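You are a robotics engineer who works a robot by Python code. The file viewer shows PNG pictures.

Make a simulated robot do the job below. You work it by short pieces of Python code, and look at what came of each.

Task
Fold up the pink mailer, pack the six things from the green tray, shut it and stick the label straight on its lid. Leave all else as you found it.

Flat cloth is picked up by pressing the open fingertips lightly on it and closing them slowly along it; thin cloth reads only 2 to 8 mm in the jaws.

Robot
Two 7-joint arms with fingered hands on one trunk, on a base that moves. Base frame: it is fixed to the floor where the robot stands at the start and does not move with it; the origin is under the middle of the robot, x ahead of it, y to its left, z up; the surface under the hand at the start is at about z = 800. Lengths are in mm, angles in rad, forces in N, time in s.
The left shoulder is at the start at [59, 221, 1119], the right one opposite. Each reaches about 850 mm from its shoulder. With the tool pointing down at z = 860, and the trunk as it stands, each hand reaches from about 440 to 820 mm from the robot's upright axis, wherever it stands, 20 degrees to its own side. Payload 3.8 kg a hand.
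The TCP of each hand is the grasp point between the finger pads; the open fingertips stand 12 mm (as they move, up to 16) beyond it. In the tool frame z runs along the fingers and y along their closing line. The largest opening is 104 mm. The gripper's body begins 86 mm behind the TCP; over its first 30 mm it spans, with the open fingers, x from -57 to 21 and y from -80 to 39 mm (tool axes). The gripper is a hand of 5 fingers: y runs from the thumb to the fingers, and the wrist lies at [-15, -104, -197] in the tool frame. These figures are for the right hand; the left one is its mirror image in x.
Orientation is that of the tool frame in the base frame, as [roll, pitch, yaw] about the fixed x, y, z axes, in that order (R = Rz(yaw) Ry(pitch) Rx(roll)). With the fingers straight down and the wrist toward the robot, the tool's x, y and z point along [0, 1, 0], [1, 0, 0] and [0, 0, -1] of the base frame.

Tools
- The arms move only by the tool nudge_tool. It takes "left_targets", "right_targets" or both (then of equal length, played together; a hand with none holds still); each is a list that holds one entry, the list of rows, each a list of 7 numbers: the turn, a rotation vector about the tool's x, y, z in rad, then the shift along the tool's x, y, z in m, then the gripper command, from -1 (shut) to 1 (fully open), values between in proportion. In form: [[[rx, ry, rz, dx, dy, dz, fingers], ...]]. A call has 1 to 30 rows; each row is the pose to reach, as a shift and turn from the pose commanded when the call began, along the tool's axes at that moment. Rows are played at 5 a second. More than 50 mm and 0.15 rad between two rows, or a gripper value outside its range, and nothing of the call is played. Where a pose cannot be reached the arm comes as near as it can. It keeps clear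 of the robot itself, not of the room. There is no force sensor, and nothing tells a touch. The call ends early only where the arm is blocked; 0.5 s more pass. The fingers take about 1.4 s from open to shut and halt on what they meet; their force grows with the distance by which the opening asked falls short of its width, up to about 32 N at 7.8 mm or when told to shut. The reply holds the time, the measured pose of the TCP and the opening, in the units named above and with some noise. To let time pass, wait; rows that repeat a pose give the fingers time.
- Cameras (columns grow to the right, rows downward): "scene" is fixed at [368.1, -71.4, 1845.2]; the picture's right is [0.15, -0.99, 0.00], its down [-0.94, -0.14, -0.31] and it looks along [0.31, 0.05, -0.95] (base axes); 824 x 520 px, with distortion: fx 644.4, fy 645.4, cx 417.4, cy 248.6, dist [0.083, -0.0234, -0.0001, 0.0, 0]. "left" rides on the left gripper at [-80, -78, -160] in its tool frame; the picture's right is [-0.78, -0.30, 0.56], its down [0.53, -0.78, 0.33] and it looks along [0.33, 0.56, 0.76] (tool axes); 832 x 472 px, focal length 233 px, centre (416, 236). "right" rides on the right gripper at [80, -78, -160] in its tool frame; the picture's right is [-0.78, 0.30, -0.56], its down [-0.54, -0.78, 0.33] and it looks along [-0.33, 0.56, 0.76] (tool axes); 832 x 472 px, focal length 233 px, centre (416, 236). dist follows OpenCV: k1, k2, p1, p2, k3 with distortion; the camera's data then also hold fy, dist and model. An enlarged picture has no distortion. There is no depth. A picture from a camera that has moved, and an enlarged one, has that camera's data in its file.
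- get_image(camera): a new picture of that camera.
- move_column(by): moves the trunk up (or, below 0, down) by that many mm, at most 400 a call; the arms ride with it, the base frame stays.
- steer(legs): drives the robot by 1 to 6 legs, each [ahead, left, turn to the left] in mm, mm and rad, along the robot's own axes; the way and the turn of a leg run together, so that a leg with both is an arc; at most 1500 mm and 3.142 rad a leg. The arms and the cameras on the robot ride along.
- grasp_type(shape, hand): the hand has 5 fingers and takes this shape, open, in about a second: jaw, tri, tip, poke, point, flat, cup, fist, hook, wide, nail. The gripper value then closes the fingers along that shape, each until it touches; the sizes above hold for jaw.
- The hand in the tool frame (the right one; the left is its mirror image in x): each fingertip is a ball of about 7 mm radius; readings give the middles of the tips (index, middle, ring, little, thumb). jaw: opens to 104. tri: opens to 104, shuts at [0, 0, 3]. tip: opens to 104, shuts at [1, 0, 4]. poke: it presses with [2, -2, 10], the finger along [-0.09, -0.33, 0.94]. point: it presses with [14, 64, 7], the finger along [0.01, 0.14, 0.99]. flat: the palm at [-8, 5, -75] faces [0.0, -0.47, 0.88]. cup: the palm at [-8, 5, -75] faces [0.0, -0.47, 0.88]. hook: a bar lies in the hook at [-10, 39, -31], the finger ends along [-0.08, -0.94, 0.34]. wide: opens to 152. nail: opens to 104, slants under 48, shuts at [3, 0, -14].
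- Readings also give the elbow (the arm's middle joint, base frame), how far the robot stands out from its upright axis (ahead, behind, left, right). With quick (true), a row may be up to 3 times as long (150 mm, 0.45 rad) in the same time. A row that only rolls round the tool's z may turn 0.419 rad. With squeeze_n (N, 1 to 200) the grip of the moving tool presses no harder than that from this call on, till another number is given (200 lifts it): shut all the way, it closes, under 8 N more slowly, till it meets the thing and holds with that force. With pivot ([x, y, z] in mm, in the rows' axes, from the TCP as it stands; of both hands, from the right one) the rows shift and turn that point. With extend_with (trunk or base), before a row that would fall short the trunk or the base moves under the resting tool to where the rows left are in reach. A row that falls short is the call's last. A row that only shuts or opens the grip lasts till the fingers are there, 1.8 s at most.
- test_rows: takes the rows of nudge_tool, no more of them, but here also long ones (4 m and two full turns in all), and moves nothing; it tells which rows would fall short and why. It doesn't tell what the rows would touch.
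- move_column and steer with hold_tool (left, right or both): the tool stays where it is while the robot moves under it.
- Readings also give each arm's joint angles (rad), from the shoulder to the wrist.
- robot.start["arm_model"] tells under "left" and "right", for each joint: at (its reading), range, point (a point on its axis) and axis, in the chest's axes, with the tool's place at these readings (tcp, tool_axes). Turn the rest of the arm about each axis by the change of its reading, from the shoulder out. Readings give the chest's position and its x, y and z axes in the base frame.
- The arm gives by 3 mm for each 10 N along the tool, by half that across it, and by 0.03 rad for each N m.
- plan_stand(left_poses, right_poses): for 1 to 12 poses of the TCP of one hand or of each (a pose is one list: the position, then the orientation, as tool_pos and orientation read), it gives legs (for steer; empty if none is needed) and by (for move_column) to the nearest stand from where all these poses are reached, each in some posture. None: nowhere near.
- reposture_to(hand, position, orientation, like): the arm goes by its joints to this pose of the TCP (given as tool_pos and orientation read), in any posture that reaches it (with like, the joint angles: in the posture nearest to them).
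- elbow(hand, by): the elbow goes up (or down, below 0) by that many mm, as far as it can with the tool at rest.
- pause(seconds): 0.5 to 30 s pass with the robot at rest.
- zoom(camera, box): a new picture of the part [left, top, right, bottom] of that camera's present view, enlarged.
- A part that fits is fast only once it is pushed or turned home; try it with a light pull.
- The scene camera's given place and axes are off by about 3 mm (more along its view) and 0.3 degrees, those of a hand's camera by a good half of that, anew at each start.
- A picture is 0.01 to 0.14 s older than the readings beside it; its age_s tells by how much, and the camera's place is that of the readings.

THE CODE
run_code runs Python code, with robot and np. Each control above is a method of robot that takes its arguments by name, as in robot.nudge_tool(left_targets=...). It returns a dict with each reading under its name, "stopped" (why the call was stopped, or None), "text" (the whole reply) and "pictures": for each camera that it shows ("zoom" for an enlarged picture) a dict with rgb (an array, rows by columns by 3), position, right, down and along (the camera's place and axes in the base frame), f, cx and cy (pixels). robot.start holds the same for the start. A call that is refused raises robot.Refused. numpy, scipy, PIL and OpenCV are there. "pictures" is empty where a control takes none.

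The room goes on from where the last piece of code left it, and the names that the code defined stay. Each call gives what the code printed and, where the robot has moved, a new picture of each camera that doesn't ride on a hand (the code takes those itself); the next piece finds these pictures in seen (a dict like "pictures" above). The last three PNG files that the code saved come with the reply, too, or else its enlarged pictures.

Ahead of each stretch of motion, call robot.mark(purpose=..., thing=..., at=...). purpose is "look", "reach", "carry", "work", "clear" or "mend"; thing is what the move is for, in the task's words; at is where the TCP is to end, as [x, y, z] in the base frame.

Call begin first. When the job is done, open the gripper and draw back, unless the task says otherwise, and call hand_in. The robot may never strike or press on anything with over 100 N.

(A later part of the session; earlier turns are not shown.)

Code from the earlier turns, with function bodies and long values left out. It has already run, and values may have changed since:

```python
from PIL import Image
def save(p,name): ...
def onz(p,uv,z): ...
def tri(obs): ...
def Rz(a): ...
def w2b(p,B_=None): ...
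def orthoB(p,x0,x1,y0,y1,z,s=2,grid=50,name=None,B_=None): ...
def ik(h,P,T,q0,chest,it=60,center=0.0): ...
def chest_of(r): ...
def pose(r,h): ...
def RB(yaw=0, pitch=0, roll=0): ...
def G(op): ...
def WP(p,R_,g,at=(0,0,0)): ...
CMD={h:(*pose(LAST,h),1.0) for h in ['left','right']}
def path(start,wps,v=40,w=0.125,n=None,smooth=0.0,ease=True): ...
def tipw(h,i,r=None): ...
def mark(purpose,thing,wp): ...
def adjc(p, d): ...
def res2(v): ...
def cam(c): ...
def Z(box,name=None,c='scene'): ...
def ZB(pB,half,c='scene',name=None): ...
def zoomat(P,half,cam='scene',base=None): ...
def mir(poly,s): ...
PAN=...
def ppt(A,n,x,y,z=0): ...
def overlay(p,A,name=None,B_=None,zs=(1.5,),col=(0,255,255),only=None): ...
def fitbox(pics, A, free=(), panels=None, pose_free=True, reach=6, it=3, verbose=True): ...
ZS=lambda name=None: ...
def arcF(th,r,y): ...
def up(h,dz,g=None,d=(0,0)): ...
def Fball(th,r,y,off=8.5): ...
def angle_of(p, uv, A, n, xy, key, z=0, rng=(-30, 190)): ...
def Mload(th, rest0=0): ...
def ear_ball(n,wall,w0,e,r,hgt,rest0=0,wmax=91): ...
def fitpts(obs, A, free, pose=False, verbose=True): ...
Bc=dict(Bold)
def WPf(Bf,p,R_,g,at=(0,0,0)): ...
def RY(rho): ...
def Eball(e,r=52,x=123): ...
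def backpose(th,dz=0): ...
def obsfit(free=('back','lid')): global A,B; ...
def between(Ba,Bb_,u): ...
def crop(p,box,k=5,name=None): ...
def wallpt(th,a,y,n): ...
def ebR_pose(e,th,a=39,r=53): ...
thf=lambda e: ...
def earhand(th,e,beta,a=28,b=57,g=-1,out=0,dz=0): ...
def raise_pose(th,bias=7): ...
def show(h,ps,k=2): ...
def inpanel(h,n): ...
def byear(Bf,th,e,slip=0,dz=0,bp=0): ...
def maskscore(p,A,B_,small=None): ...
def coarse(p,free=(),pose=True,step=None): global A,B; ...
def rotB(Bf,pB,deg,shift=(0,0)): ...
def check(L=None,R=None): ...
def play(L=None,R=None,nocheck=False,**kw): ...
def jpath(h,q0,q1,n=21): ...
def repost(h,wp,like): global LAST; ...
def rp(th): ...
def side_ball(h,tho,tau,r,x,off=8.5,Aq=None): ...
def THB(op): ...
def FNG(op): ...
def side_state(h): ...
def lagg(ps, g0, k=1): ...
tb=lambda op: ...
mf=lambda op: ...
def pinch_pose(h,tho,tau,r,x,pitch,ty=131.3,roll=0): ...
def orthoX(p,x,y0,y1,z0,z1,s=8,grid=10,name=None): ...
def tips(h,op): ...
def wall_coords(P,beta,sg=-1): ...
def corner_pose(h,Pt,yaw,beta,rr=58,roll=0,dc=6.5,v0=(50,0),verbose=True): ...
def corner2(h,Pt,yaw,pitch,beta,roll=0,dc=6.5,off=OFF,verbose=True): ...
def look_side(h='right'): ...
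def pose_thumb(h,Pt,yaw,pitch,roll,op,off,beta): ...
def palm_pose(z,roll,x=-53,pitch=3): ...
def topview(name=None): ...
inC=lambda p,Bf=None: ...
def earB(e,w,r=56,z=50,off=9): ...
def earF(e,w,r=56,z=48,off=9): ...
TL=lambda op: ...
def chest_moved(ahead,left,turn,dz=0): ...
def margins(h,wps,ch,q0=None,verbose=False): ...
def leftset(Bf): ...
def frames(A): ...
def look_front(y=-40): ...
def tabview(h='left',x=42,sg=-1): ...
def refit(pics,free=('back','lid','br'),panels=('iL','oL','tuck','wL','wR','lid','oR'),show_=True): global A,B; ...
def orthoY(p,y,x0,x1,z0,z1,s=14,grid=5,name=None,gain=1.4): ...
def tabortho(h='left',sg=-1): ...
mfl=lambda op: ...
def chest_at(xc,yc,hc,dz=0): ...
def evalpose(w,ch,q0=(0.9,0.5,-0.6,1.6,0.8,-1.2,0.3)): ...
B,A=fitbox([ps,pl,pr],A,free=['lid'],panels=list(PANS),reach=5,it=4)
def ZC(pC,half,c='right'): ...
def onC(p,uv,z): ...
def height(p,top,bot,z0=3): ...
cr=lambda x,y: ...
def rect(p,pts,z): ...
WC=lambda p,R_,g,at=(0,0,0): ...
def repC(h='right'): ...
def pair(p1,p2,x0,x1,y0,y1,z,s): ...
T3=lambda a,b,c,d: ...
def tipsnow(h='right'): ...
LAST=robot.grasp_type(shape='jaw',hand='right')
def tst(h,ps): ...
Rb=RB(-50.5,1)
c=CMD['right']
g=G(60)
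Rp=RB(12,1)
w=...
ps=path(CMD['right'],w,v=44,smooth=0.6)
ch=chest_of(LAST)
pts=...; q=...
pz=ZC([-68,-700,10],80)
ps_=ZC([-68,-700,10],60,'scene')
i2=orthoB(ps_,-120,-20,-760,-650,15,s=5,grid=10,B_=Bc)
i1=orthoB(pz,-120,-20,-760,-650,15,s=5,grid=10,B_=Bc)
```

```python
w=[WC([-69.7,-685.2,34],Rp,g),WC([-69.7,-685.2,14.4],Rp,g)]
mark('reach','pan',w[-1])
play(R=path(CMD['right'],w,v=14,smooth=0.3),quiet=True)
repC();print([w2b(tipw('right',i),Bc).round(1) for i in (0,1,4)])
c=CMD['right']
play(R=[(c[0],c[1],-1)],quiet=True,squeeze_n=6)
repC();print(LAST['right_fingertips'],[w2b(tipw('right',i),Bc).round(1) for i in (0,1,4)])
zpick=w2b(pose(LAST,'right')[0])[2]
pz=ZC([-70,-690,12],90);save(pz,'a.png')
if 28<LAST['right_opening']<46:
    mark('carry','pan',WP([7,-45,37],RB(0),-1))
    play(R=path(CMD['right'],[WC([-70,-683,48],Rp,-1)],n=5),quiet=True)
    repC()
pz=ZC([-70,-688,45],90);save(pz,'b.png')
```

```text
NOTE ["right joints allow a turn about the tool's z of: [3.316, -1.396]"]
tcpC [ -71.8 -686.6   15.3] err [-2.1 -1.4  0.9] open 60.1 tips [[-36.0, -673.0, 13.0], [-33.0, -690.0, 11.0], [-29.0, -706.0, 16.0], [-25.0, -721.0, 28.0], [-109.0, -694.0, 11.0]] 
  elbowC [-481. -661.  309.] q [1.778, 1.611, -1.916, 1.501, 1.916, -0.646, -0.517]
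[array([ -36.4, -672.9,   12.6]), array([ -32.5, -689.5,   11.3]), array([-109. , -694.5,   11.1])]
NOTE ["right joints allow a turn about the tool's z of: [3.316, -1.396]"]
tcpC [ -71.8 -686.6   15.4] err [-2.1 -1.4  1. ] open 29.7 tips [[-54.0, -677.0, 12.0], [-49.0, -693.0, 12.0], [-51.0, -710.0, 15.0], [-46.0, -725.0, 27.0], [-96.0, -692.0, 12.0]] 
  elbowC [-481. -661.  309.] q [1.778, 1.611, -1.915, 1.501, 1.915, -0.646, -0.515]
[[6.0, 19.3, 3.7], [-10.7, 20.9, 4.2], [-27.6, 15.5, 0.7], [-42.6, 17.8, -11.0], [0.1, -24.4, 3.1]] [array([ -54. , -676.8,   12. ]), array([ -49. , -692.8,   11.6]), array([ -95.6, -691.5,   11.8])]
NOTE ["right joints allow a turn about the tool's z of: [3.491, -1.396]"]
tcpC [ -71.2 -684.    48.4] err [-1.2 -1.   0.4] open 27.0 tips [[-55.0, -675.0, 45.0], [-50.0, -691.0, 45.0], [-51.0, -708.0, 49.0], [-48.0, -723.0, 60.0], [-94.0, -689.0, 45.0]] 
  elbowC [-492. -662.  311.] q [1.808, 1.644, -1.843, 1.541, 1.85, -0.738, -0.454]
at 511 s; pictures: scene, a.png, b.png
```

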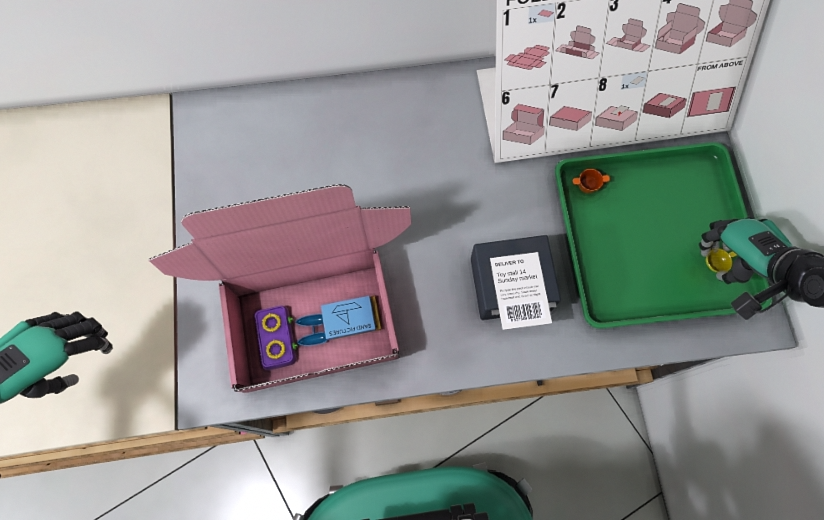

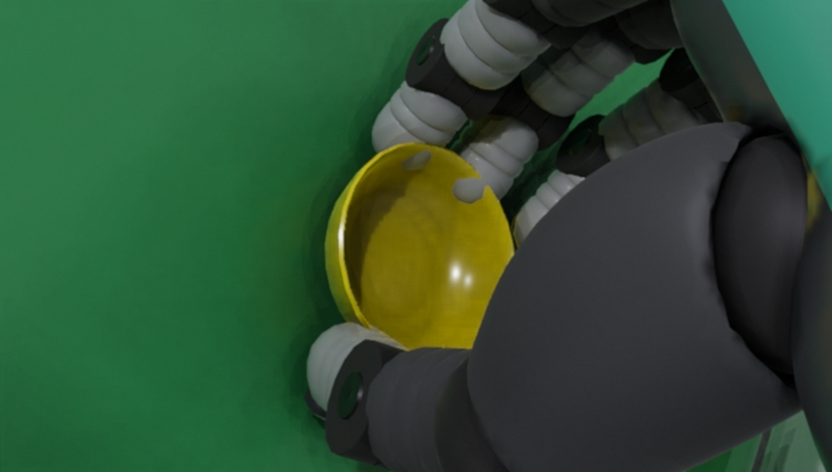

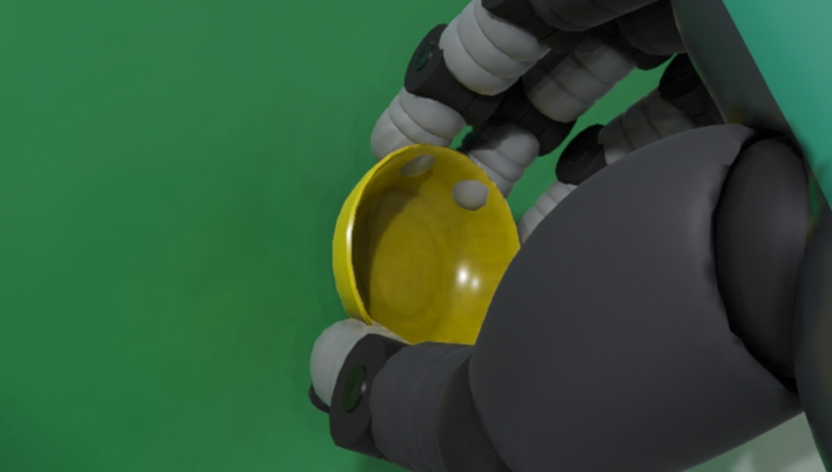

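```python
pz=ZC([-70,-688,45],90);save(pz,'b.png')
ps_=ZC([-70,-690,45],45,'scene');save(ps_,'c.png')
print(tipsnow()[0].round(1))
```

```text
[[  5.5  15.9   2.3]
 [-11.6  18.2   2.3]
 [-28.   12.9  -1.8]
 [-43.3  14.  -13.8]
 [ -0.6 -25.8   1.5]]
at 511 s; pictures: scene, b.png, c.png
```

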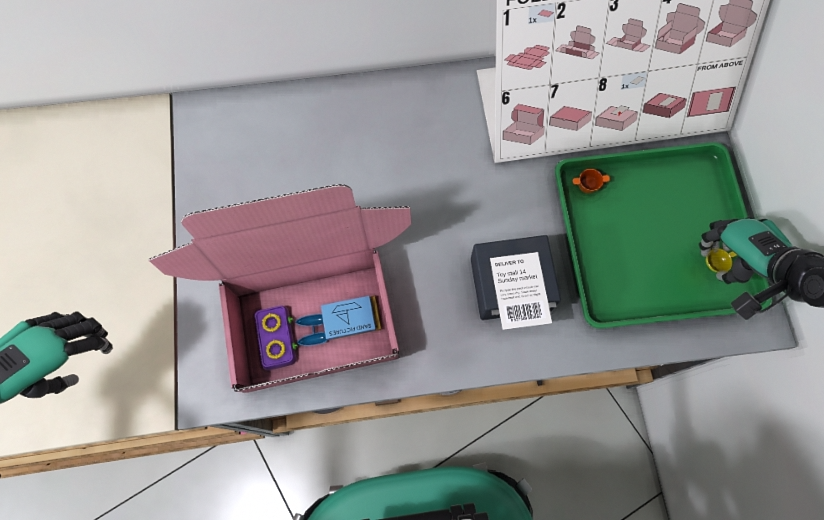

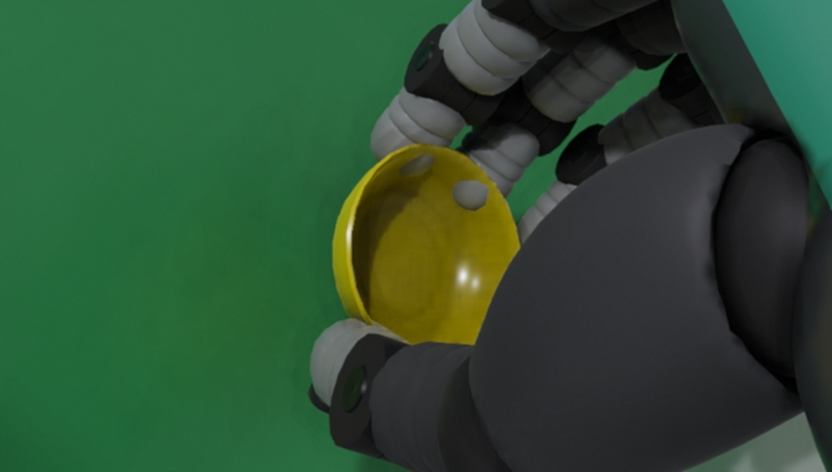

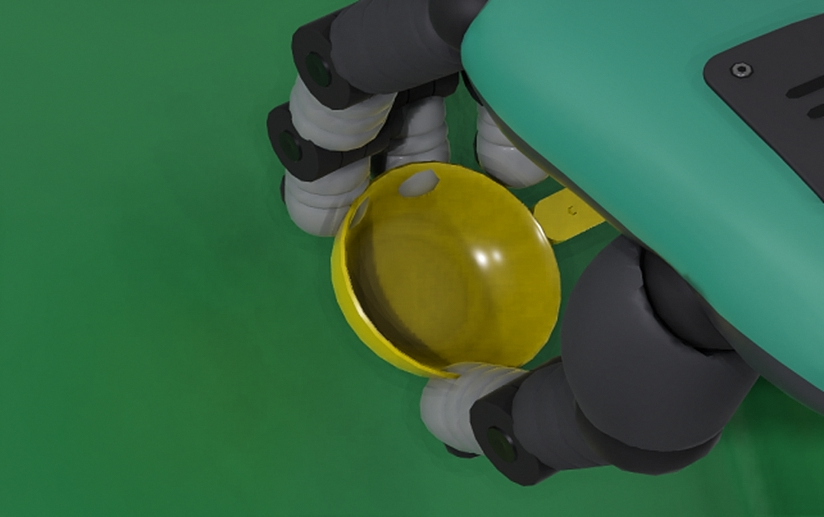

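```python
w=[WC([-72,-655,100],Rp,-1),WC([-76,-430,132],RB(7,1),-1),WP([-14,-105,132],RB(0,1),-1),WP([1,-46,116],RB(-4,1),-1),WP([6,-42,64],RB(-4,1),-1),WP([6,-42,41],RB(-4,1),-1)]
ps=path(CMD['right'],w,v=34,w=0.11,smooth=0.7)
ps+=[WP([6,-42,37.5],RB(-4,1),-1)];print(len(ps))
play(R=ps)
pr=ZB([0,-40,30],150,'right','c.png')
pl=ZB([0,-50,25],90,'left','b.png')
```

```text
24
NOTE ["right joints allow a turn about the tool's z of: [1.92, -3.84]"]
right tcpB [  3.  -42.9  38.7] err [-3.  -0.9  1.2] rot [ 0.2 -0.   0.3] open 26.5 
   index [5.8, 17.3, 3.7] [ 20.7 -38.2  35.3] thumb [1.3, -23.9, 3.2] [-20.7 -40.   35.1] 
   q [1.747, 0.26, -1.819, 1.84, 0.827, -1.386, 1.728] elbowB [-152.1 -367.3  311.2]
at 516 s; pictures: scene, c.png, b.png
```

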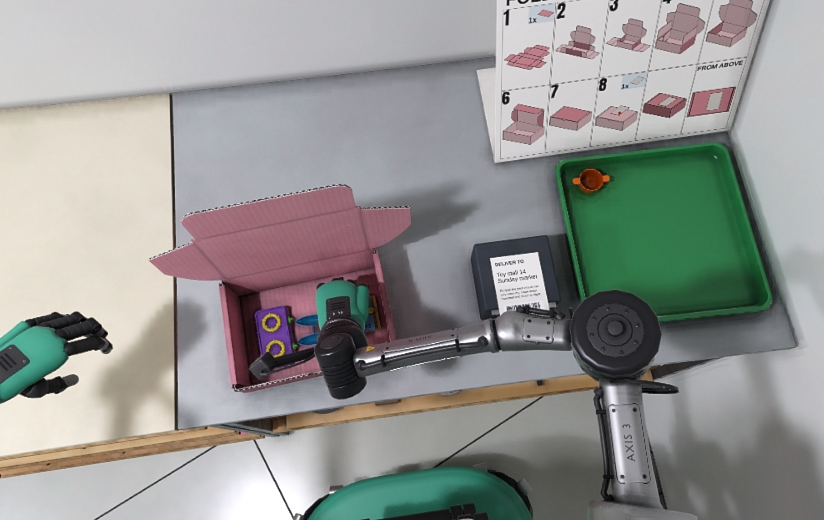

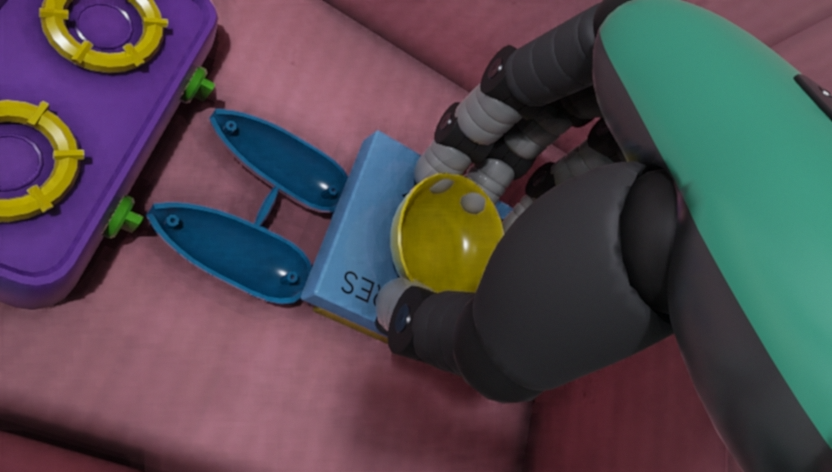

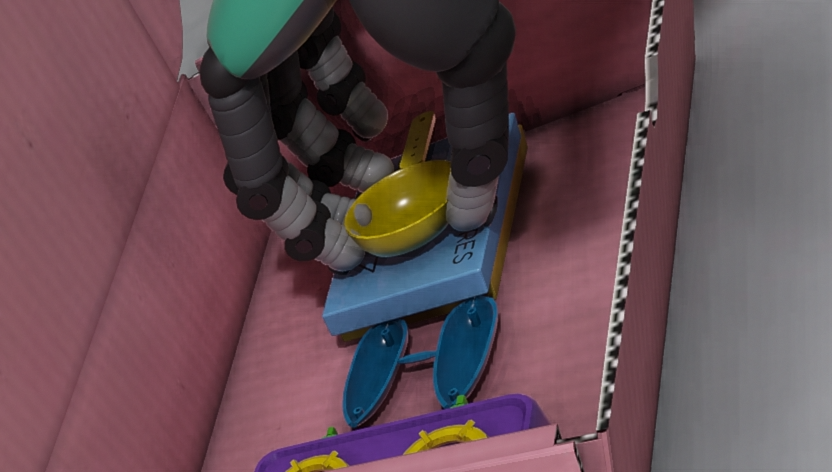

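```python
c=CMD['right']
mark('clear','pan',up('right',85))
play(R=[(c[0]+np.array([0,0,-0.5]),c[1],G(40)),(c[0]+np.array([0,0,-0.5]),c[1],G(58))],quiet=True)
pl=ZB([0,-50,25],90,'left','b.png')
ps_=ZC([104,-533,15],60,'scene');save(ps_,'c.png')
orthoB(ps_,50,160,-590,-465,20.5,s=6,grid=10,B_=Bc,name='a.png')
s0=cam('scene')
for uv in [(497,162),(728,130),(477,70)]: print(onC(s0,uv,0).round(0))
for z in (100,200,300): print(z,onC(s0,(498,2),z).round(0))
```

```text
NOTE ["right joints allow a turn about the tool's z of: [1.92, -3.84]"]
[ 169. -383.    0.]
[ 172. -800.    0.]
[ 361. -378.    0.]
100 [ 425. -417.  100.]
200 [ 347. -392.  200.]
300 [ 269. -367.  300.]
at 518 s; pictures: scene, b.png, c.png, a.png
```

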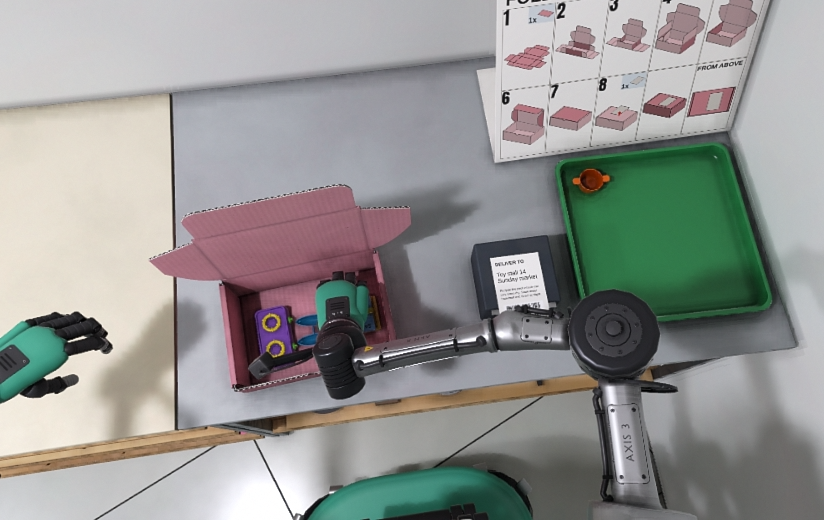

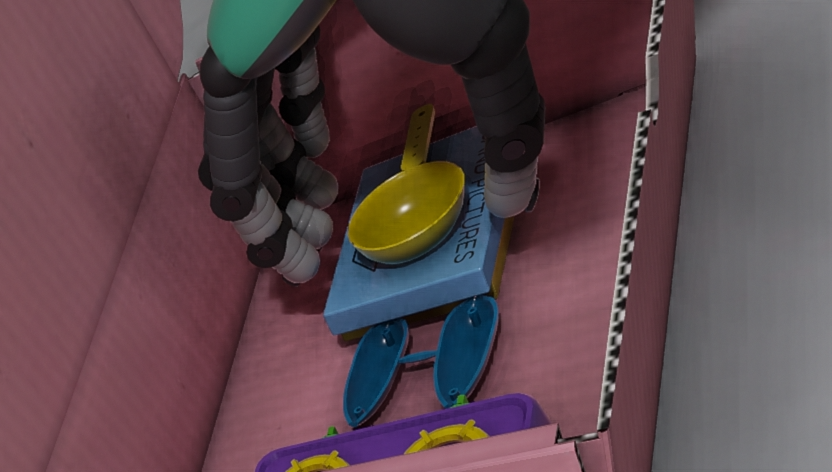

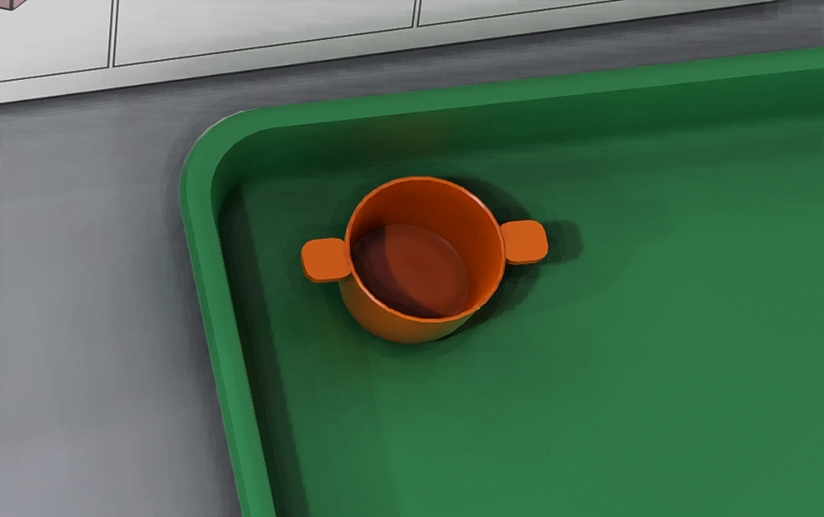

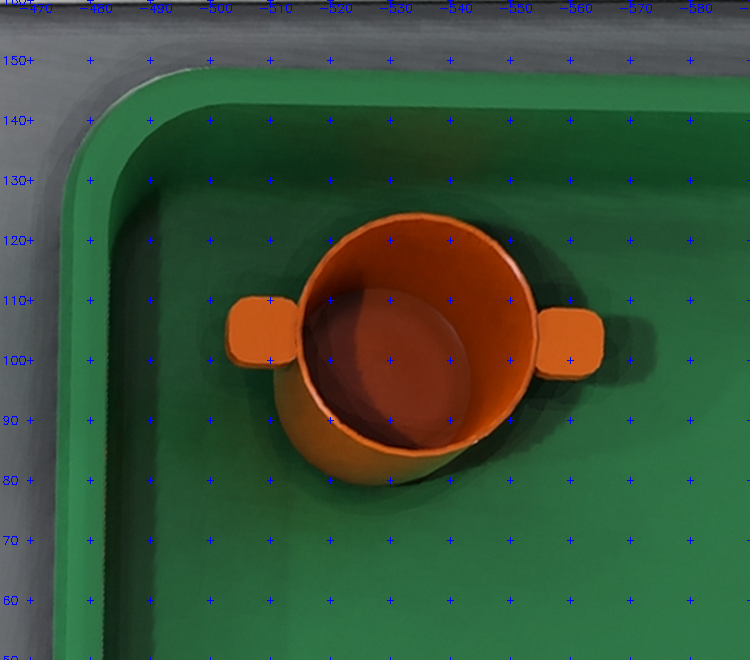

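```python
g=G(58);Ro=RB(-54,0.5)
w=[WP([6,-42,75],RB(-4,1),g),WP([0,-52,118],RB(-4,1),g),WP([-14,-105,135],RB(-10,1),g),WC([-70,-380,135],RB(-32,1),G(70)),WC([70,-512,100],Ro,G(85)),WC([104.5,-531.5,62],Ro,G(90))]
mark('reach','pot',WC([103.5,-533,18],Ro,g))
ps=path(CMD['right'],w,v=44,smooth=0.6);print(len(ps))
play(R=ps,quiet=True,squeeze_n=200)
LAST=robot.grasp_type(shape='tip',hand='right');CMD['right']=(CMD['right'][0],CMD['right'][1],1.0)
repC()
pz=ZC([104,-533,15],90);save(pz,'b.png')
orthoB(pz,50,160,-590,-465,22.5,s=5,grid=10,B_=Bc,name='a.png')
save(Z([80,80,520,500]),'c.png')
```

```text
16
NOTE ["right joints allow a turn about the tool's z of: [0.873, -1.92]"]
tcpC [ 102.9 -532.2   61.8] err [-1.6 -0.7 -0.2] open 102.1 tips [[136.0, -579.0, 60.0], [93.0, -533.0, 106.0], [79.0, -541.0, 113.0], [67.0, -546.0, 118.0], [68.0, -484.0, 59.0]] 
  elbowC [-278. -559.  320.] q [1.761, 0.813, -1.796, 1.239, 0.979, -1.29, 1.524]
at 522 s; pictures: scene, b.png, a.png, c.png
```

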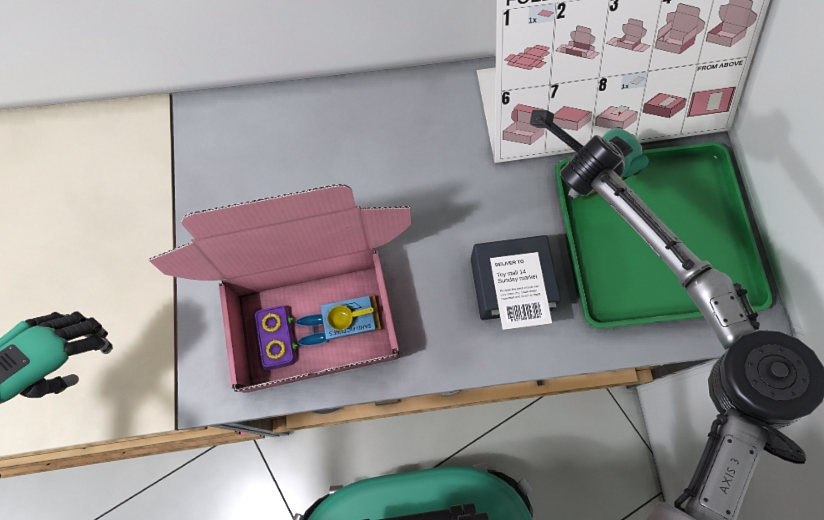

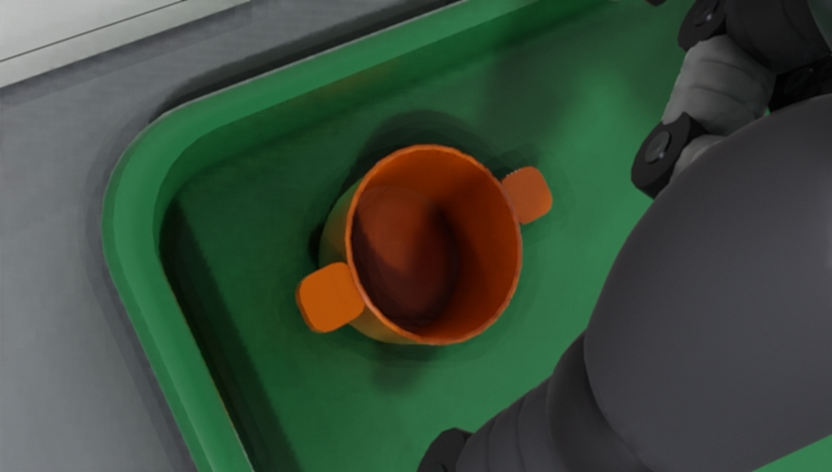

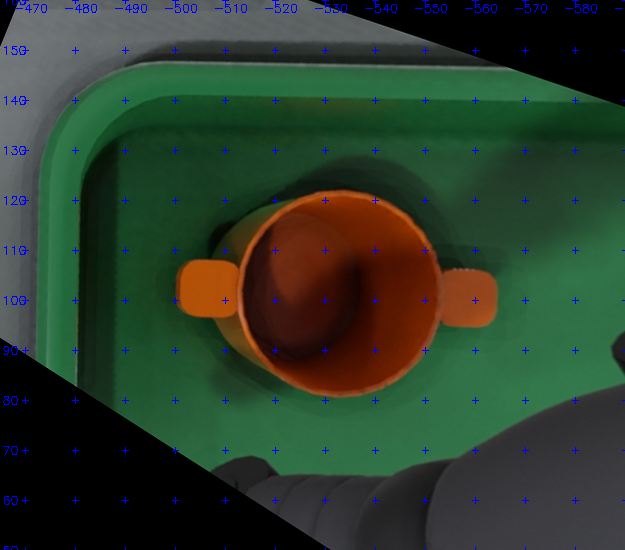

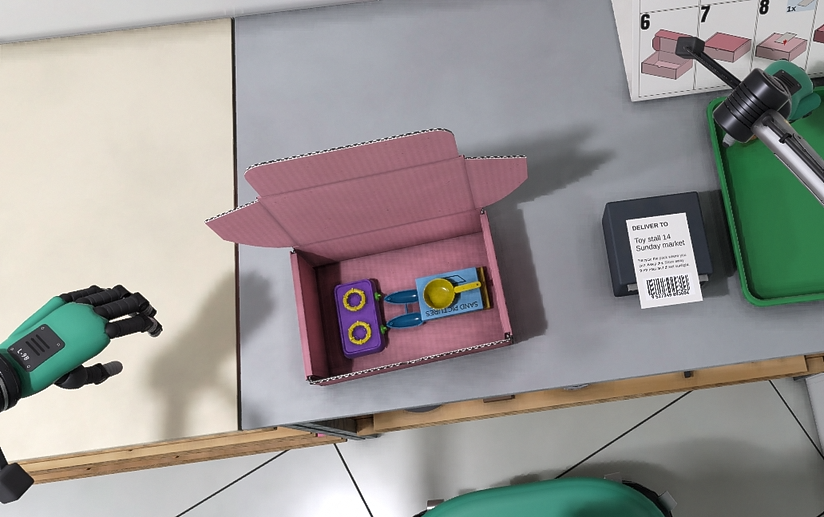

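```python
g=G(53)
w=[WC([103.8,-531.8,48],Ro,g),WC([103.8,-531.8,18.5],Ro,g)]
mark('reach','pot',w[-1])
ps=path(CMD['right'],w[:1],n=5)+path(w[0],w[1:],n=4)
play(R=ps,quiet=True)
repC();print(LAST['right_fingertips'],[w2b(tipw('right',i),Bc).round(1) for i in (0,4)])
pz=ZC([104,-533,15],100);save(pz,'b.png')
```

```text
NOTE ["right joints allow a turn about the tool's z of: [0.698, -1.92]"]
tcpC [ 104.  -533.4   19.4] err [ 0.2 -1.6  0.9] open 52.0 tips [[124.0, -560.0, 16.0], [94.0, -535.0, 66.0], [78.0, -542.0, 75.0], [69.0, -548.0, 82.0], [84.0, -505.0, 16.0]] 
  elbowC [-275. -553.  301.] q [1.682, 0.789, -1.798, 1.196, 0.942, -1.225, 1.56]
[[0.2, 32.9, 3.5], [-8.9, -4.2, -47.0], [-25.8, -7.3, -55.7], [-37.0, -8.1, -62.6], [0.6, -34.2, 2.8]] [array([ 123.5, -559.9,   16.4]), array([  84.3, -505.4,   16.1])]
at 525 s; pictures: scene, b.png
```

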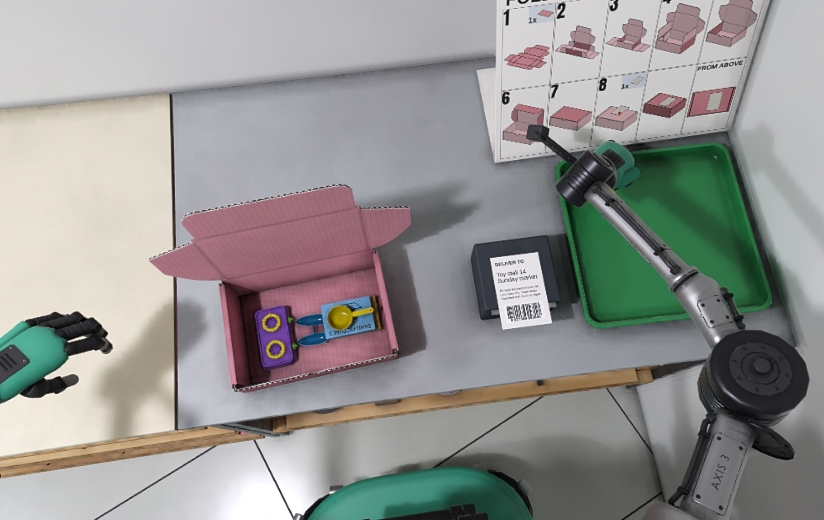

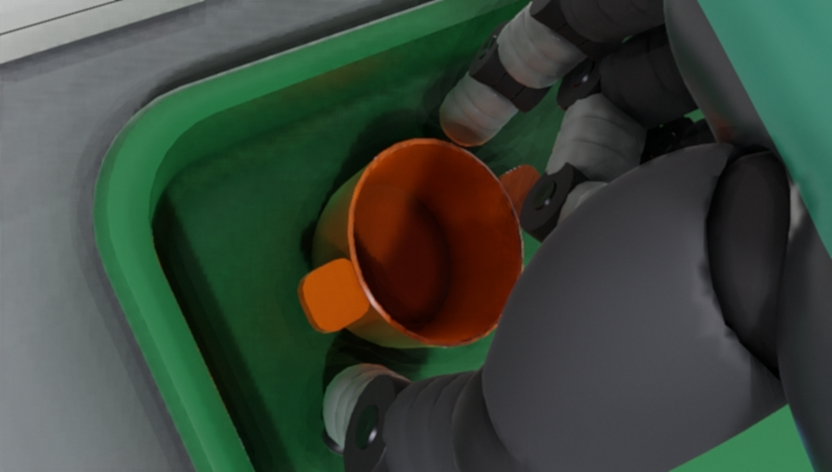

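```python
w=WC([102.6,-532.0,18.3],Ro,G(48))
play(R=[w,(w[0],w[1],-1)],quiet=True,squeeze_n=5)
repC();print(LAST['right_fingertips'],[w2b(tipw('right',i),Bc).round(1) for i in (0,4)])
zpick=w2b(pose(LAST,'right')[0])[2]
pz=ZC([104,-533,15],100);save(pz,'a.png')
if 30<LAST['right_opening']<46:
    mark('carry','pot',WP([-24,62,41],RB(0),-1))
    play(R=path(CMD['right'],[WC([100,-532,58],Ro,-1)],n=6),quiet=True)
    repC()
pz=ZC([100,-533,55],100);save(pz,'b.png')
```

```text
NOTE ["right joints allow a turn about the tool's z of: [0.873, -1.92]"]
tcpC [ 100.1 -532.3   19.8] err [-2.5 -0.3  1.5] open 34.7 tips [[114.0, -551.0, 16.0], [90.0, -534.0, 74.0], [76.0, -540.0, 80.0], [66.0, -547.0, 86.0], [86.0, -512.0, 16.0]] 
  elbowC [-277. -556.  302.] q [1.682, 0.796, -1.798, 1.208, 0.941, -1.229, 1.566]
[[0.3, 23.9, 4.6], [-9.2, -4.3, -53.9], [-24.8, -7.0, -59.9], [-36.4, -7.2, -66.3], [0.7, -24.8, 3.1]] [array([ 114.5, -551.4,   15.5]), array([  86.1, -511.8,   16.3])]
NOTE ["right joints allow a turn about the tool's z of: [0.873, -1.92]"]
tcpC [ 100.4 -532.1   58.1] err [ 0.4 -0.1  0.1] open 34.3 tips [[115.0, -551.0, 54.0], [91.0, -535.0, 115.0], [77.0, -542.0, 122.0], [67.0, -548.0, 127.0], [86.0, -512.0, 55.0]] 
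  elbowC [-281. -563.  318.] q [1.773, 0.829, -1.81, 1.267, 0.981, -1.292, 1.536]
at 528 s; pictures: scene, a.png, b.png
```

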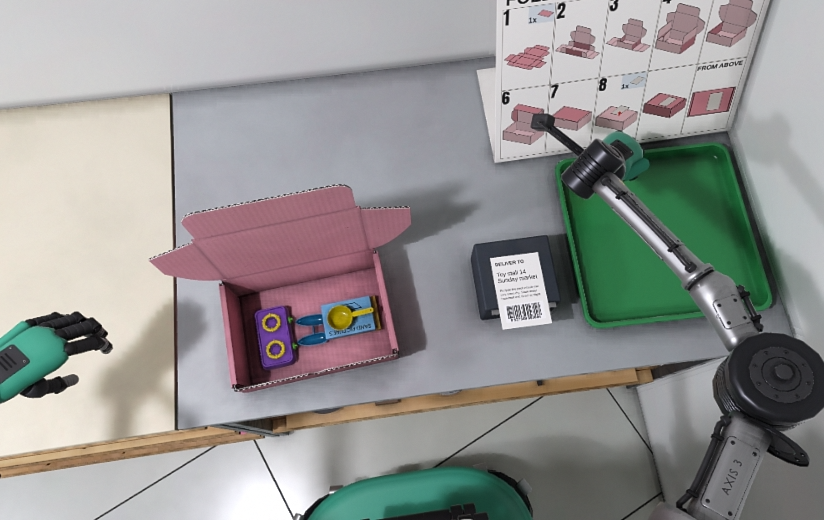

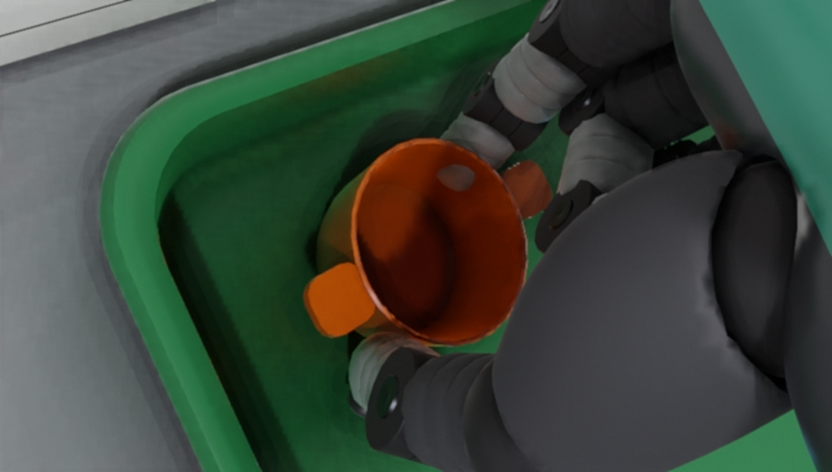

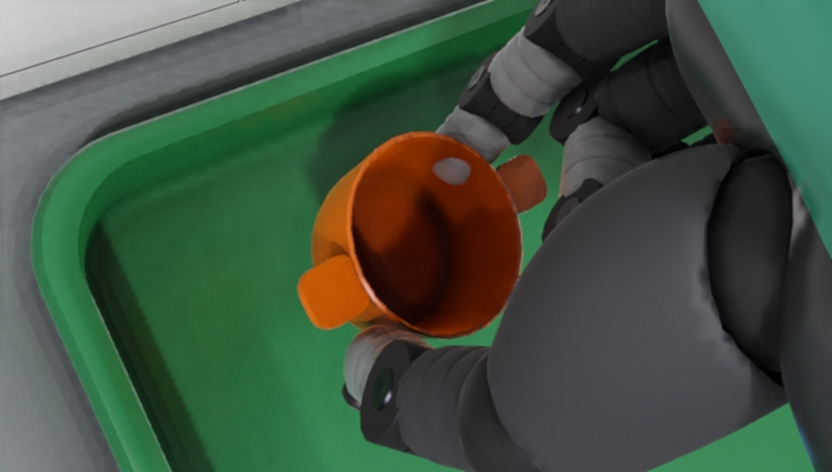

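```python
ps_=ZB([-24,62,24],40,'scene');pl=ZB([-24,62,24],40,'left')
bc=w2b(onz(Z([80,80,520,500]),np.array([360,332.]),824));print(bc)
w=[WC([80,-515,108],RB(-52,0.5),-1),WC([-70,-380,138],RB(-32,0.5),-1),WP([-18,-105,138],RB(-8,0.5),-1),WP([-19,30,128],RB(0,0.5),-1),WP([bc[0]+3,bc[1]-2,100],RB(0,0.5),-1),WP([bc[0]+3,bc[1],64],RB(0,0.5),-1)]
ps=path(CMD['right'],w,v=34,w=0.11,smooth=0.7);print(len(ps))
play(R=ps)
pr=ZB([-20,60,35],120,'right','c.png')
pl=ZB([-20,60,45],80,'left','b.png')
```

```text
[-24.7  62.8  24. ]
23
NOTE ["right joints allow a turn about the tool's z of: [0.873, -2.618]"]
right tcpB [-25.4  63.   64.5] err [-3.7  0.2  0.5] rot [-0.1 -0.2 -0.1] open 34.2 
   index [-1.1, 24.0, 4.2] [-1.3 61.9 60.6] thumb [0.7, -24.8, 3.1] [-50.2  63.7  61.1] 
   q [1.721, -0.052, -1.719, 1.634, 0.878, -1.487, 1.696] elbowB [-149.5 -274.   310.5]
at 533 s; pictures: scene, c.png, b.png
```

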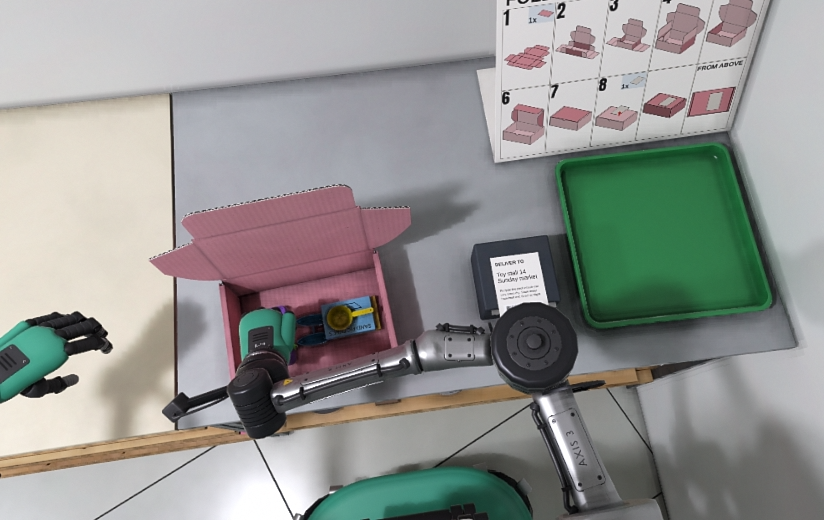

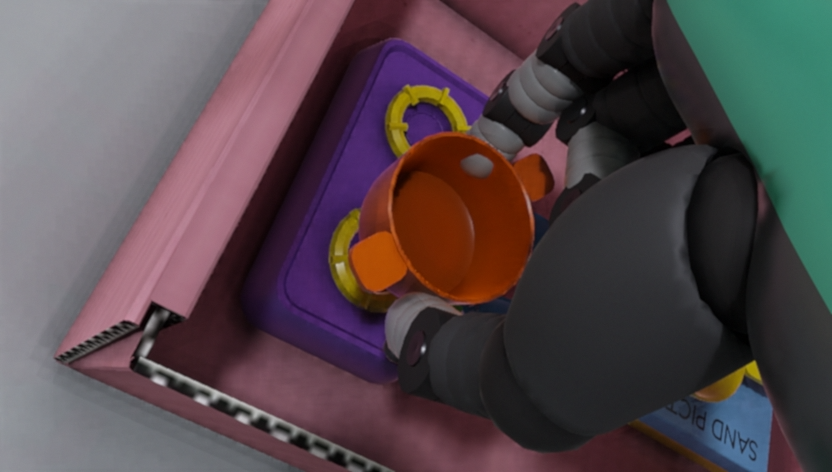

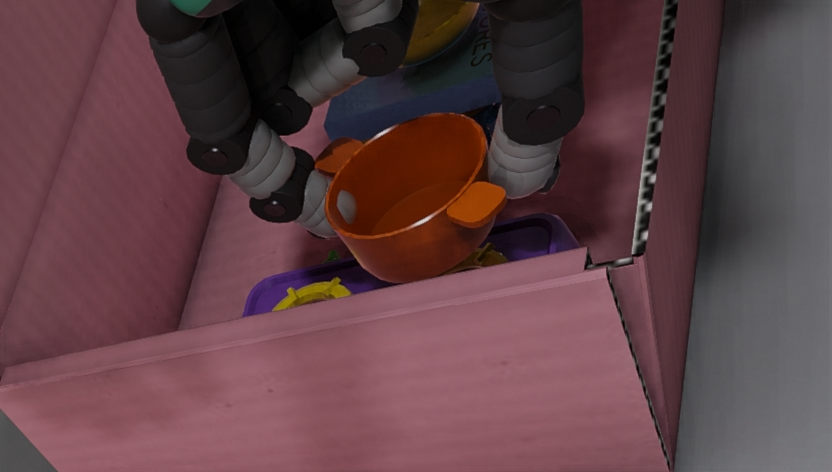

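```python
pz=Z([80,80,520,500])
X,res=tri([(pr,np.array([427.5,123.])),(pz,np.array([353.5,299.]))]);print(w2b(X),res)
for z in (20,23,26): print(z,w2b(onz(pr,np.array([427.5,123.]),800+z)).round(1),w2b(onz(pz,np.array([353.5,299.]),800+z)).round(1), w2b(onz(pr,np.array([374,260.]),800+z)).round(1))
X,res=tri([(pr,np.array([463,218.])),(pl,np.array([407,175.]))]);print('rim centre',w2b(X),res)
```

```text
[19.7 65.  23.7] [0. 0.]
20 [22.  63.6 20. ] [20.6 65.7 20. ] [-25.9  62.9  20. ]
23 [20.1 64.7 23. ] [19.8 65.1 23. ] [-27.  64.  23.]
26 [18.2 65.9 26. ] [19.1 64.5 26. ] [-28.2  65.2  26. ]
rim centre [-27.6  67.1  72.9] [0.1 0.1]
at 533 s; pictures: 1222_zoom.png
```

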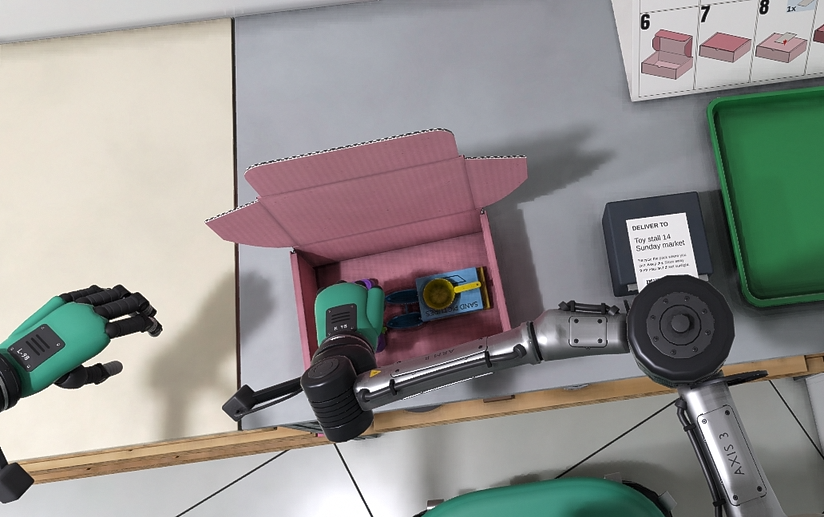

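```python
w=[WP([-21.8,62,40.6],RB(0,0.5),-1)]
mark('carry','pot',w[-1])
play(R=path(CMD['right'],w,n=5))
c=CMD['right']
mark('clear','pot',up('right',85))
play(R=[(c[0],c[1],G(44)),(c[0],c[1],G(56))],quiet=True)
pr=ZB([-20,60,35],120,'right','c.png')
pl=ZB([-20,60,45],80,'left','b.png')
for k,v in PAN.items(): print(k,v)
```

```text
NOTE ["right joints allow a turn about the tool's z of: [0.873, -2.618]"]
right tcpB [-25.1  60.   40.2] err [-3.3 -2.  -0.4] rot [-0.  -0.3 -0.1] open 33.0 
   index [1.0, 23.1, 3.6] [-2.  61.  36.9] thumb [-1.2, -25.4, 3.5] [-50.5  58.9  36.3] 
   q [1.553, -0.035, -1.651, 1.621, 0.717, -1.539, 1.63] elbowB [-153.5 -282.7  264.5]
NOTE ["right joints allow a turn about the tool's z of: [0.873, -2.618]"]
base (None, None, None, [(79.3, 123.3), (79.3, -123.3), (-79.3, -123.3), (-79.3, 123.3)])
front ('base', (-79.3, 0), (-1, 0), [(-79.3, 120.8), (-157.8, 120.8), (-157.8, 10.5), (-152, 8.5), (-147.3, 3), (-147.3, -3), (-152, -8.5), (-157.8, -10.5), (-157.8, -120.8), (-79.3, -120.8)])
back ('base', (79.3, 0), (1, 0), [(79.3, 120.8), (157.5, 120.8), (157.5, -120.8), (79.3, -120.8)])
lid ('back', (157.5, 0), (1, 0), [(157.5, 112.7), (312.8, 112.7), (312.8, -112.7), (157.5, -112.7)])
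tuck ('lid', (312.8, 0), (1, 0), [(312.8, 107.8), (366, 107.8), (375, 105.5), (382, 98.5), (384.7, 89), (384.7, -89), (382, -98.5), (375, -105.5), (366, -107.8), (312.8, -107.8)])
efL ('front', (0, 120.8), (0, 1), [(-82.5, 120.8), (-82.5, 191), (-86, 195), (-139.7, 195), (-152, 170), (-155.3, 120.8)])
ebL ('back', (0, 120.8), (0, 1), [(82.5, 120.8), (82.5, 191), (86, 195), (139.7, 195), (152, 170), (155.3, 120.8)])
oL ('base', (0, 123.3), (0, 1), [(80.5, 123.3), (80.5, 201.8), (-80.5, 201.8), (-80.5, 123.3)])
sL ('oL', (0, 201.8), (0, 1), [(76.5, 201.8), (76.5, 208.2), (-76.5, 208.2), (-76.5, 201.8)])
iL ('sL', (0, 208.2), (0, 1), [(76.5, 208.2), (73.5, 284.5), (57, 284.5), (54, 288), (29.5, 288), (26.5, 284.5), (-26.5, 284.5), (-29.5, 288), (-54, 288), (-57, 284.5), (-73.5, 284.5), (-76.5, 208.2)])
wL ('lid', (0, 112.7), (0, 1), [(159.7, 112.7), (162, 124), (167, 135.5), (176, 147), (188.5, 158.5), (205, 170), (225.5, 181.2), (281.5, 181.2), (306, 112.7)])
efR ('front', (0, -120.8), (0, -1), [(-82.5, -120.8), (-82.5, -191), (-86, -195), (-139.7, -195), (-152, -170), (-155.3, -120.8)])
ebR ('back', (0, -120.8), (0, -1), [(82.5, -120.8), (82.5, -191), (86, -195), (139.7, -195), (152, -170), (155.3, -120.8)])
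oR ('base', (0, -123.3), (0, -1), [(80.5, -123.3), (80.5, -201.8), (-80.5, -201.8), (-80.5, -123.3)])
sR ('oR', (0, -201.8), (0, -1), [(76.5, -201.8), (76.5, -208.2), (-76.5, -208.2), (-76.5, -201.8)])
iR ('sR', (0, -208.2), (0, -1), [(76.5, -208.2), (73.5, -284.5), (57, -284.5), (54, -288), (29.5, -288), (26.5, -284.5), (-26.5, -284.5), (-29.5, -288), (-54, -288), (-57, -284.5), (-73.5, -284.5), (-76.5, -208.2)])
wR ('lid', (0, -112.7), (0, -1), [(159.7, -112.7), (162, -124), (167, -135.5), (176, -147), (188.5, -158.5), (205, -170), (225.5, -181.2), (281.5, -181.2), (306, -112.7)])
at 536 s; pictures: scene, c.png, b.png
```

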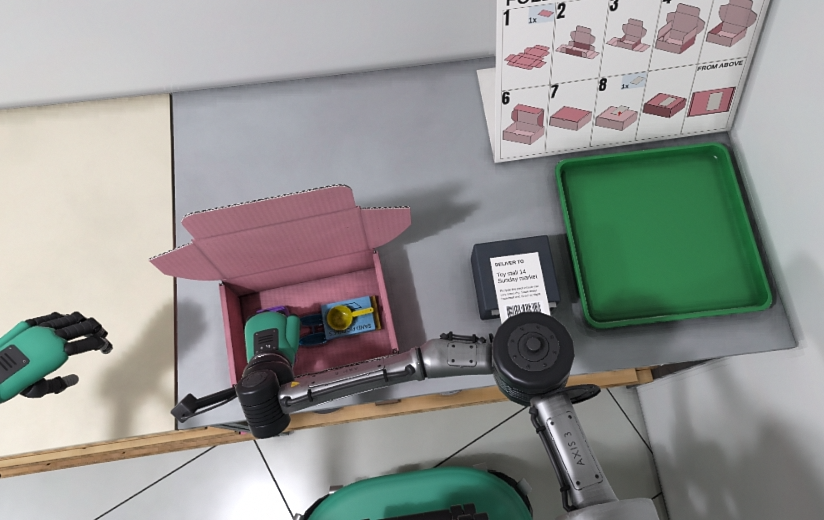

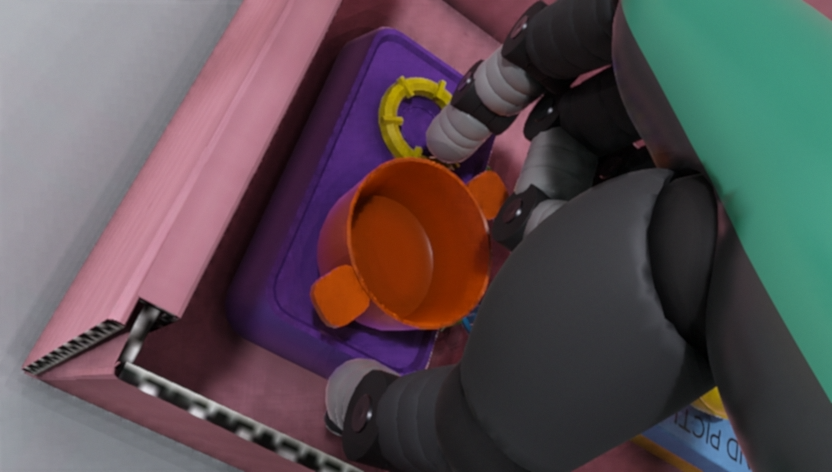

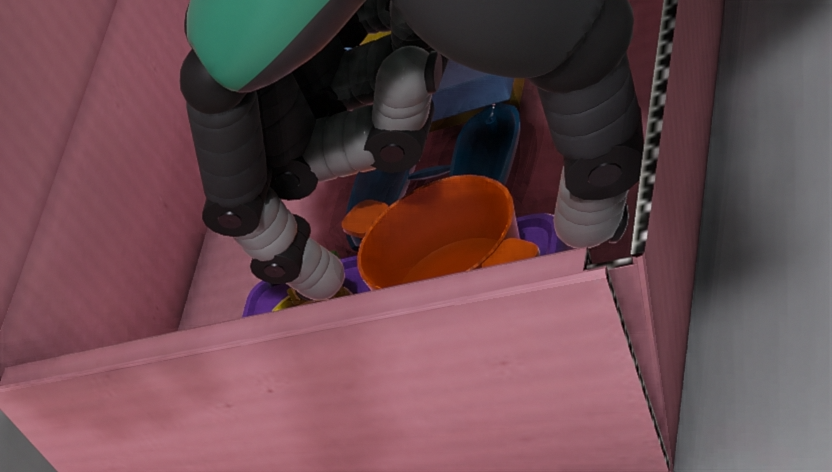

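```python
pz=Z([80,80,520,500]);pl=cam('left')
A.update(tuck=0,wL=0,wR=0)
B2,A2=fitbox([pz,pl],A,free=['back','lid','tuck','wL','wR','front'],panels=['tuck','wL','wR','lid','oR','oL','front'],reach=4,it=4)
overlay(pz,A2,'a.png',B_=B2);overlay(pl,A2,'b.png',B_=B2)
print(A2)
def pinW(h,al,lid,s=108,w=50,A_=None):
    A_=A_ or A;sg=1 if h=='left' else -1;n='wL' if h=='left' else 'wR'
    return ppt({**A_,'lid':lid,n:al},n,157.5+s,sg*(112.7+w))
def Rw_(h,yaw,roll=70,pitch=0):
    return RB(yaw,pitch,roll) if h=='right' else RB(-yaw,pitch,-roll)
PIN=np.array([0.4,0,3.5])
def wingwp(h,al,lid,yaw,g=-1,roll=70,d=(0,0,0)):
    return WP(pinW(h,al,lid)+np.array(d,float)*[1,1 if h=='right' else -1,1],Rw_(h,yaw,roll),g,at=PIN*[1 if h=='right' else -1,1,1])
ch=chest_of(LAST)
for dzc,dx in [(0,0),(100,0),(200,0),(0,-80),(100,-80),(0,-140)]:
  chx=(ch[0]+Rz(Bc['a'])@np.array([dx,0,dzc]),ch[1])
  for h in ('left','right'):
    seq=[wingwp(h,0,-1,-20,d=(-10,-40,15))]+[wingwp(h,al,-1,-20-42*al/98) for al in (0,25,50,75,98)]+[wingwp(h,98,l,-62) for l in (15,30,44)]
    ps=path(CMD[h],seq)
    q=np.array(LAST[h+'_joint angles']);out=[]
    for p_ in ps: q,e1,e2,pts=ik(h,p_[0],p_[1],q,chx,center=0.3)
    print(dzc,dx,h,margins(h,ps[len(ps)//2:],chx,q0=q),q.round(2),'elbow',w2b(pts[3]).round(0),'wrist',w2b(pts[5]).round(0),'sh',w2b(pts[1]).round(0))
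```

```text
shift in B [-0.8 -1.1  0. ] angle 20.57 {'back': np.float64(82.3), 'lid': np.float64(3.5), 'tuck': np.float64(1.7), 'wL': np.float64(2.9), 'wR': np.float64(2.1), 'front': np.float64(84.2)} n 213 med 0.19
{'front': np.float64(84.23613759541861), 'efL': 90, 'efR': 90, 'back': np.float64(82.27348658014704), 'ebL': 90, 'lid': np.float64(3.4888011308434033), 'ebR': 90, 'bp': 0, 'br': 0, 'bz': 0, 'oR': 90, 'sR': 89, 'iR': 91, 'oL': 90, 'sL': 90, 'iL': 90, 'tuck': np.float64(1.6843477362368102), 'wL': np.float64(2.8808293552896225), 'wR': np.float64(2.148770791749061)}
0 0 left (np.float64(0.05), 3, np.float64(43.4)) [-0.3  0.3 -0.2  2.5 -0.7 -0.9  2.2] elbow [-500.  229.   55.] wrist [-215.   91.  146.] sh [-407.  142.  320.]
0 0 right (np.float64(0.21), 3, np.float64(0.0)) [-0.   0.  -0.8  2.3 -1.  -1.2  2.1] elbow [-470. -284.   28.] wrist [-243. -104.  185.] sh [-440. -299.  320.]
100 0 left (np.float64(0.05), 4, np.float64(19.9)) [-0.5 -0.  -0.1  2.4 -0.7 -0.5  2. ] elbow [-569.  146.  175.] wrist [-243.  105.  185.] sh [-407.  142.  420.]
100 0 right (np.float64(0.35), 3, np.float64(0.0)) [-0.1  0.1 -0.8  2.1 -1.2 -1.   2.4] elbow [-501. -303.  133.] wrist [-243. -104.  185.] sh [-440. -299.  420.]
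200 0 left (np.float64(0.06), 1, np.float64(0.0)) [-0.5 -0.3  0.1  2.  -0.4 -0.1  1.6] elbow [-554.   57.  280.] wrist [-243.  105.  185.] sh [-407.  142.  520.]
200 0 right (np.float64(0.23), 6, np.float64(0.0)) [-0.1  0.1 -0.8  1.8 -1.3 -0.9  2.8] elbow [-490. -317.  231.] wrist [-243. -104.  185.] sh [-440. -299.  520.]
0 -80 left (np.float64(0.12), 3, np.float64(0.0)) [-0.1  0.1 -0.1  2.4 -0.5 -1.   1.9] elbow [-522.  189.   31.] wrist [-243.  105.  185.] sh [-487.  148.  320.]
0 -80 right (np.float64(0.35), 1, np.float64(0.0)) [ 0.2 -0.  -0.7  2.1 -0.8 -1.2  2.1] elbow [-478. -275.   30.] wrist [-243. -104.  185.] sh [-520. -293.  320.]
100 -80 left (np.float64(0.33), 3, np.float64(0.0)) [-0.2  0.  -0.1  2.2 -0.6 -0.6  2. ] elbow [-564.  162.  137.] wrist [-243.  105.  185.] sh [-487.  148.  420.]
100 -80 right (np.float64(0.35), 1, np.float64(0.0)) [ 0.1  0.  -0.7  1.9 -1.  -0.9  2.3] elbow [-516. -279.  127.] wrist [-243. -104.  185.] sh [-520. -293.  420.]
0 -140 left (np.float64(0.32), 3, np.float64(0.0)) [ 0.1  0.1 -0.1  2.2 -0.4 -1.   1.9] elbow [-521.  187.   29.] wrist [-243.  105.  185.] sh [-547.  153.  320.]
0 -140 right (np.float64(0.35), 1, np.float64(0.0)) [ 0.4 -0.  -0.6  1.9 -0.7 -1.1  2.1] elbow [-488. -272.   41.] wrist [-243. -104.  185.] sh [-579. -288.  320.]
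at 536 s; pictures: a.png, b.png
```

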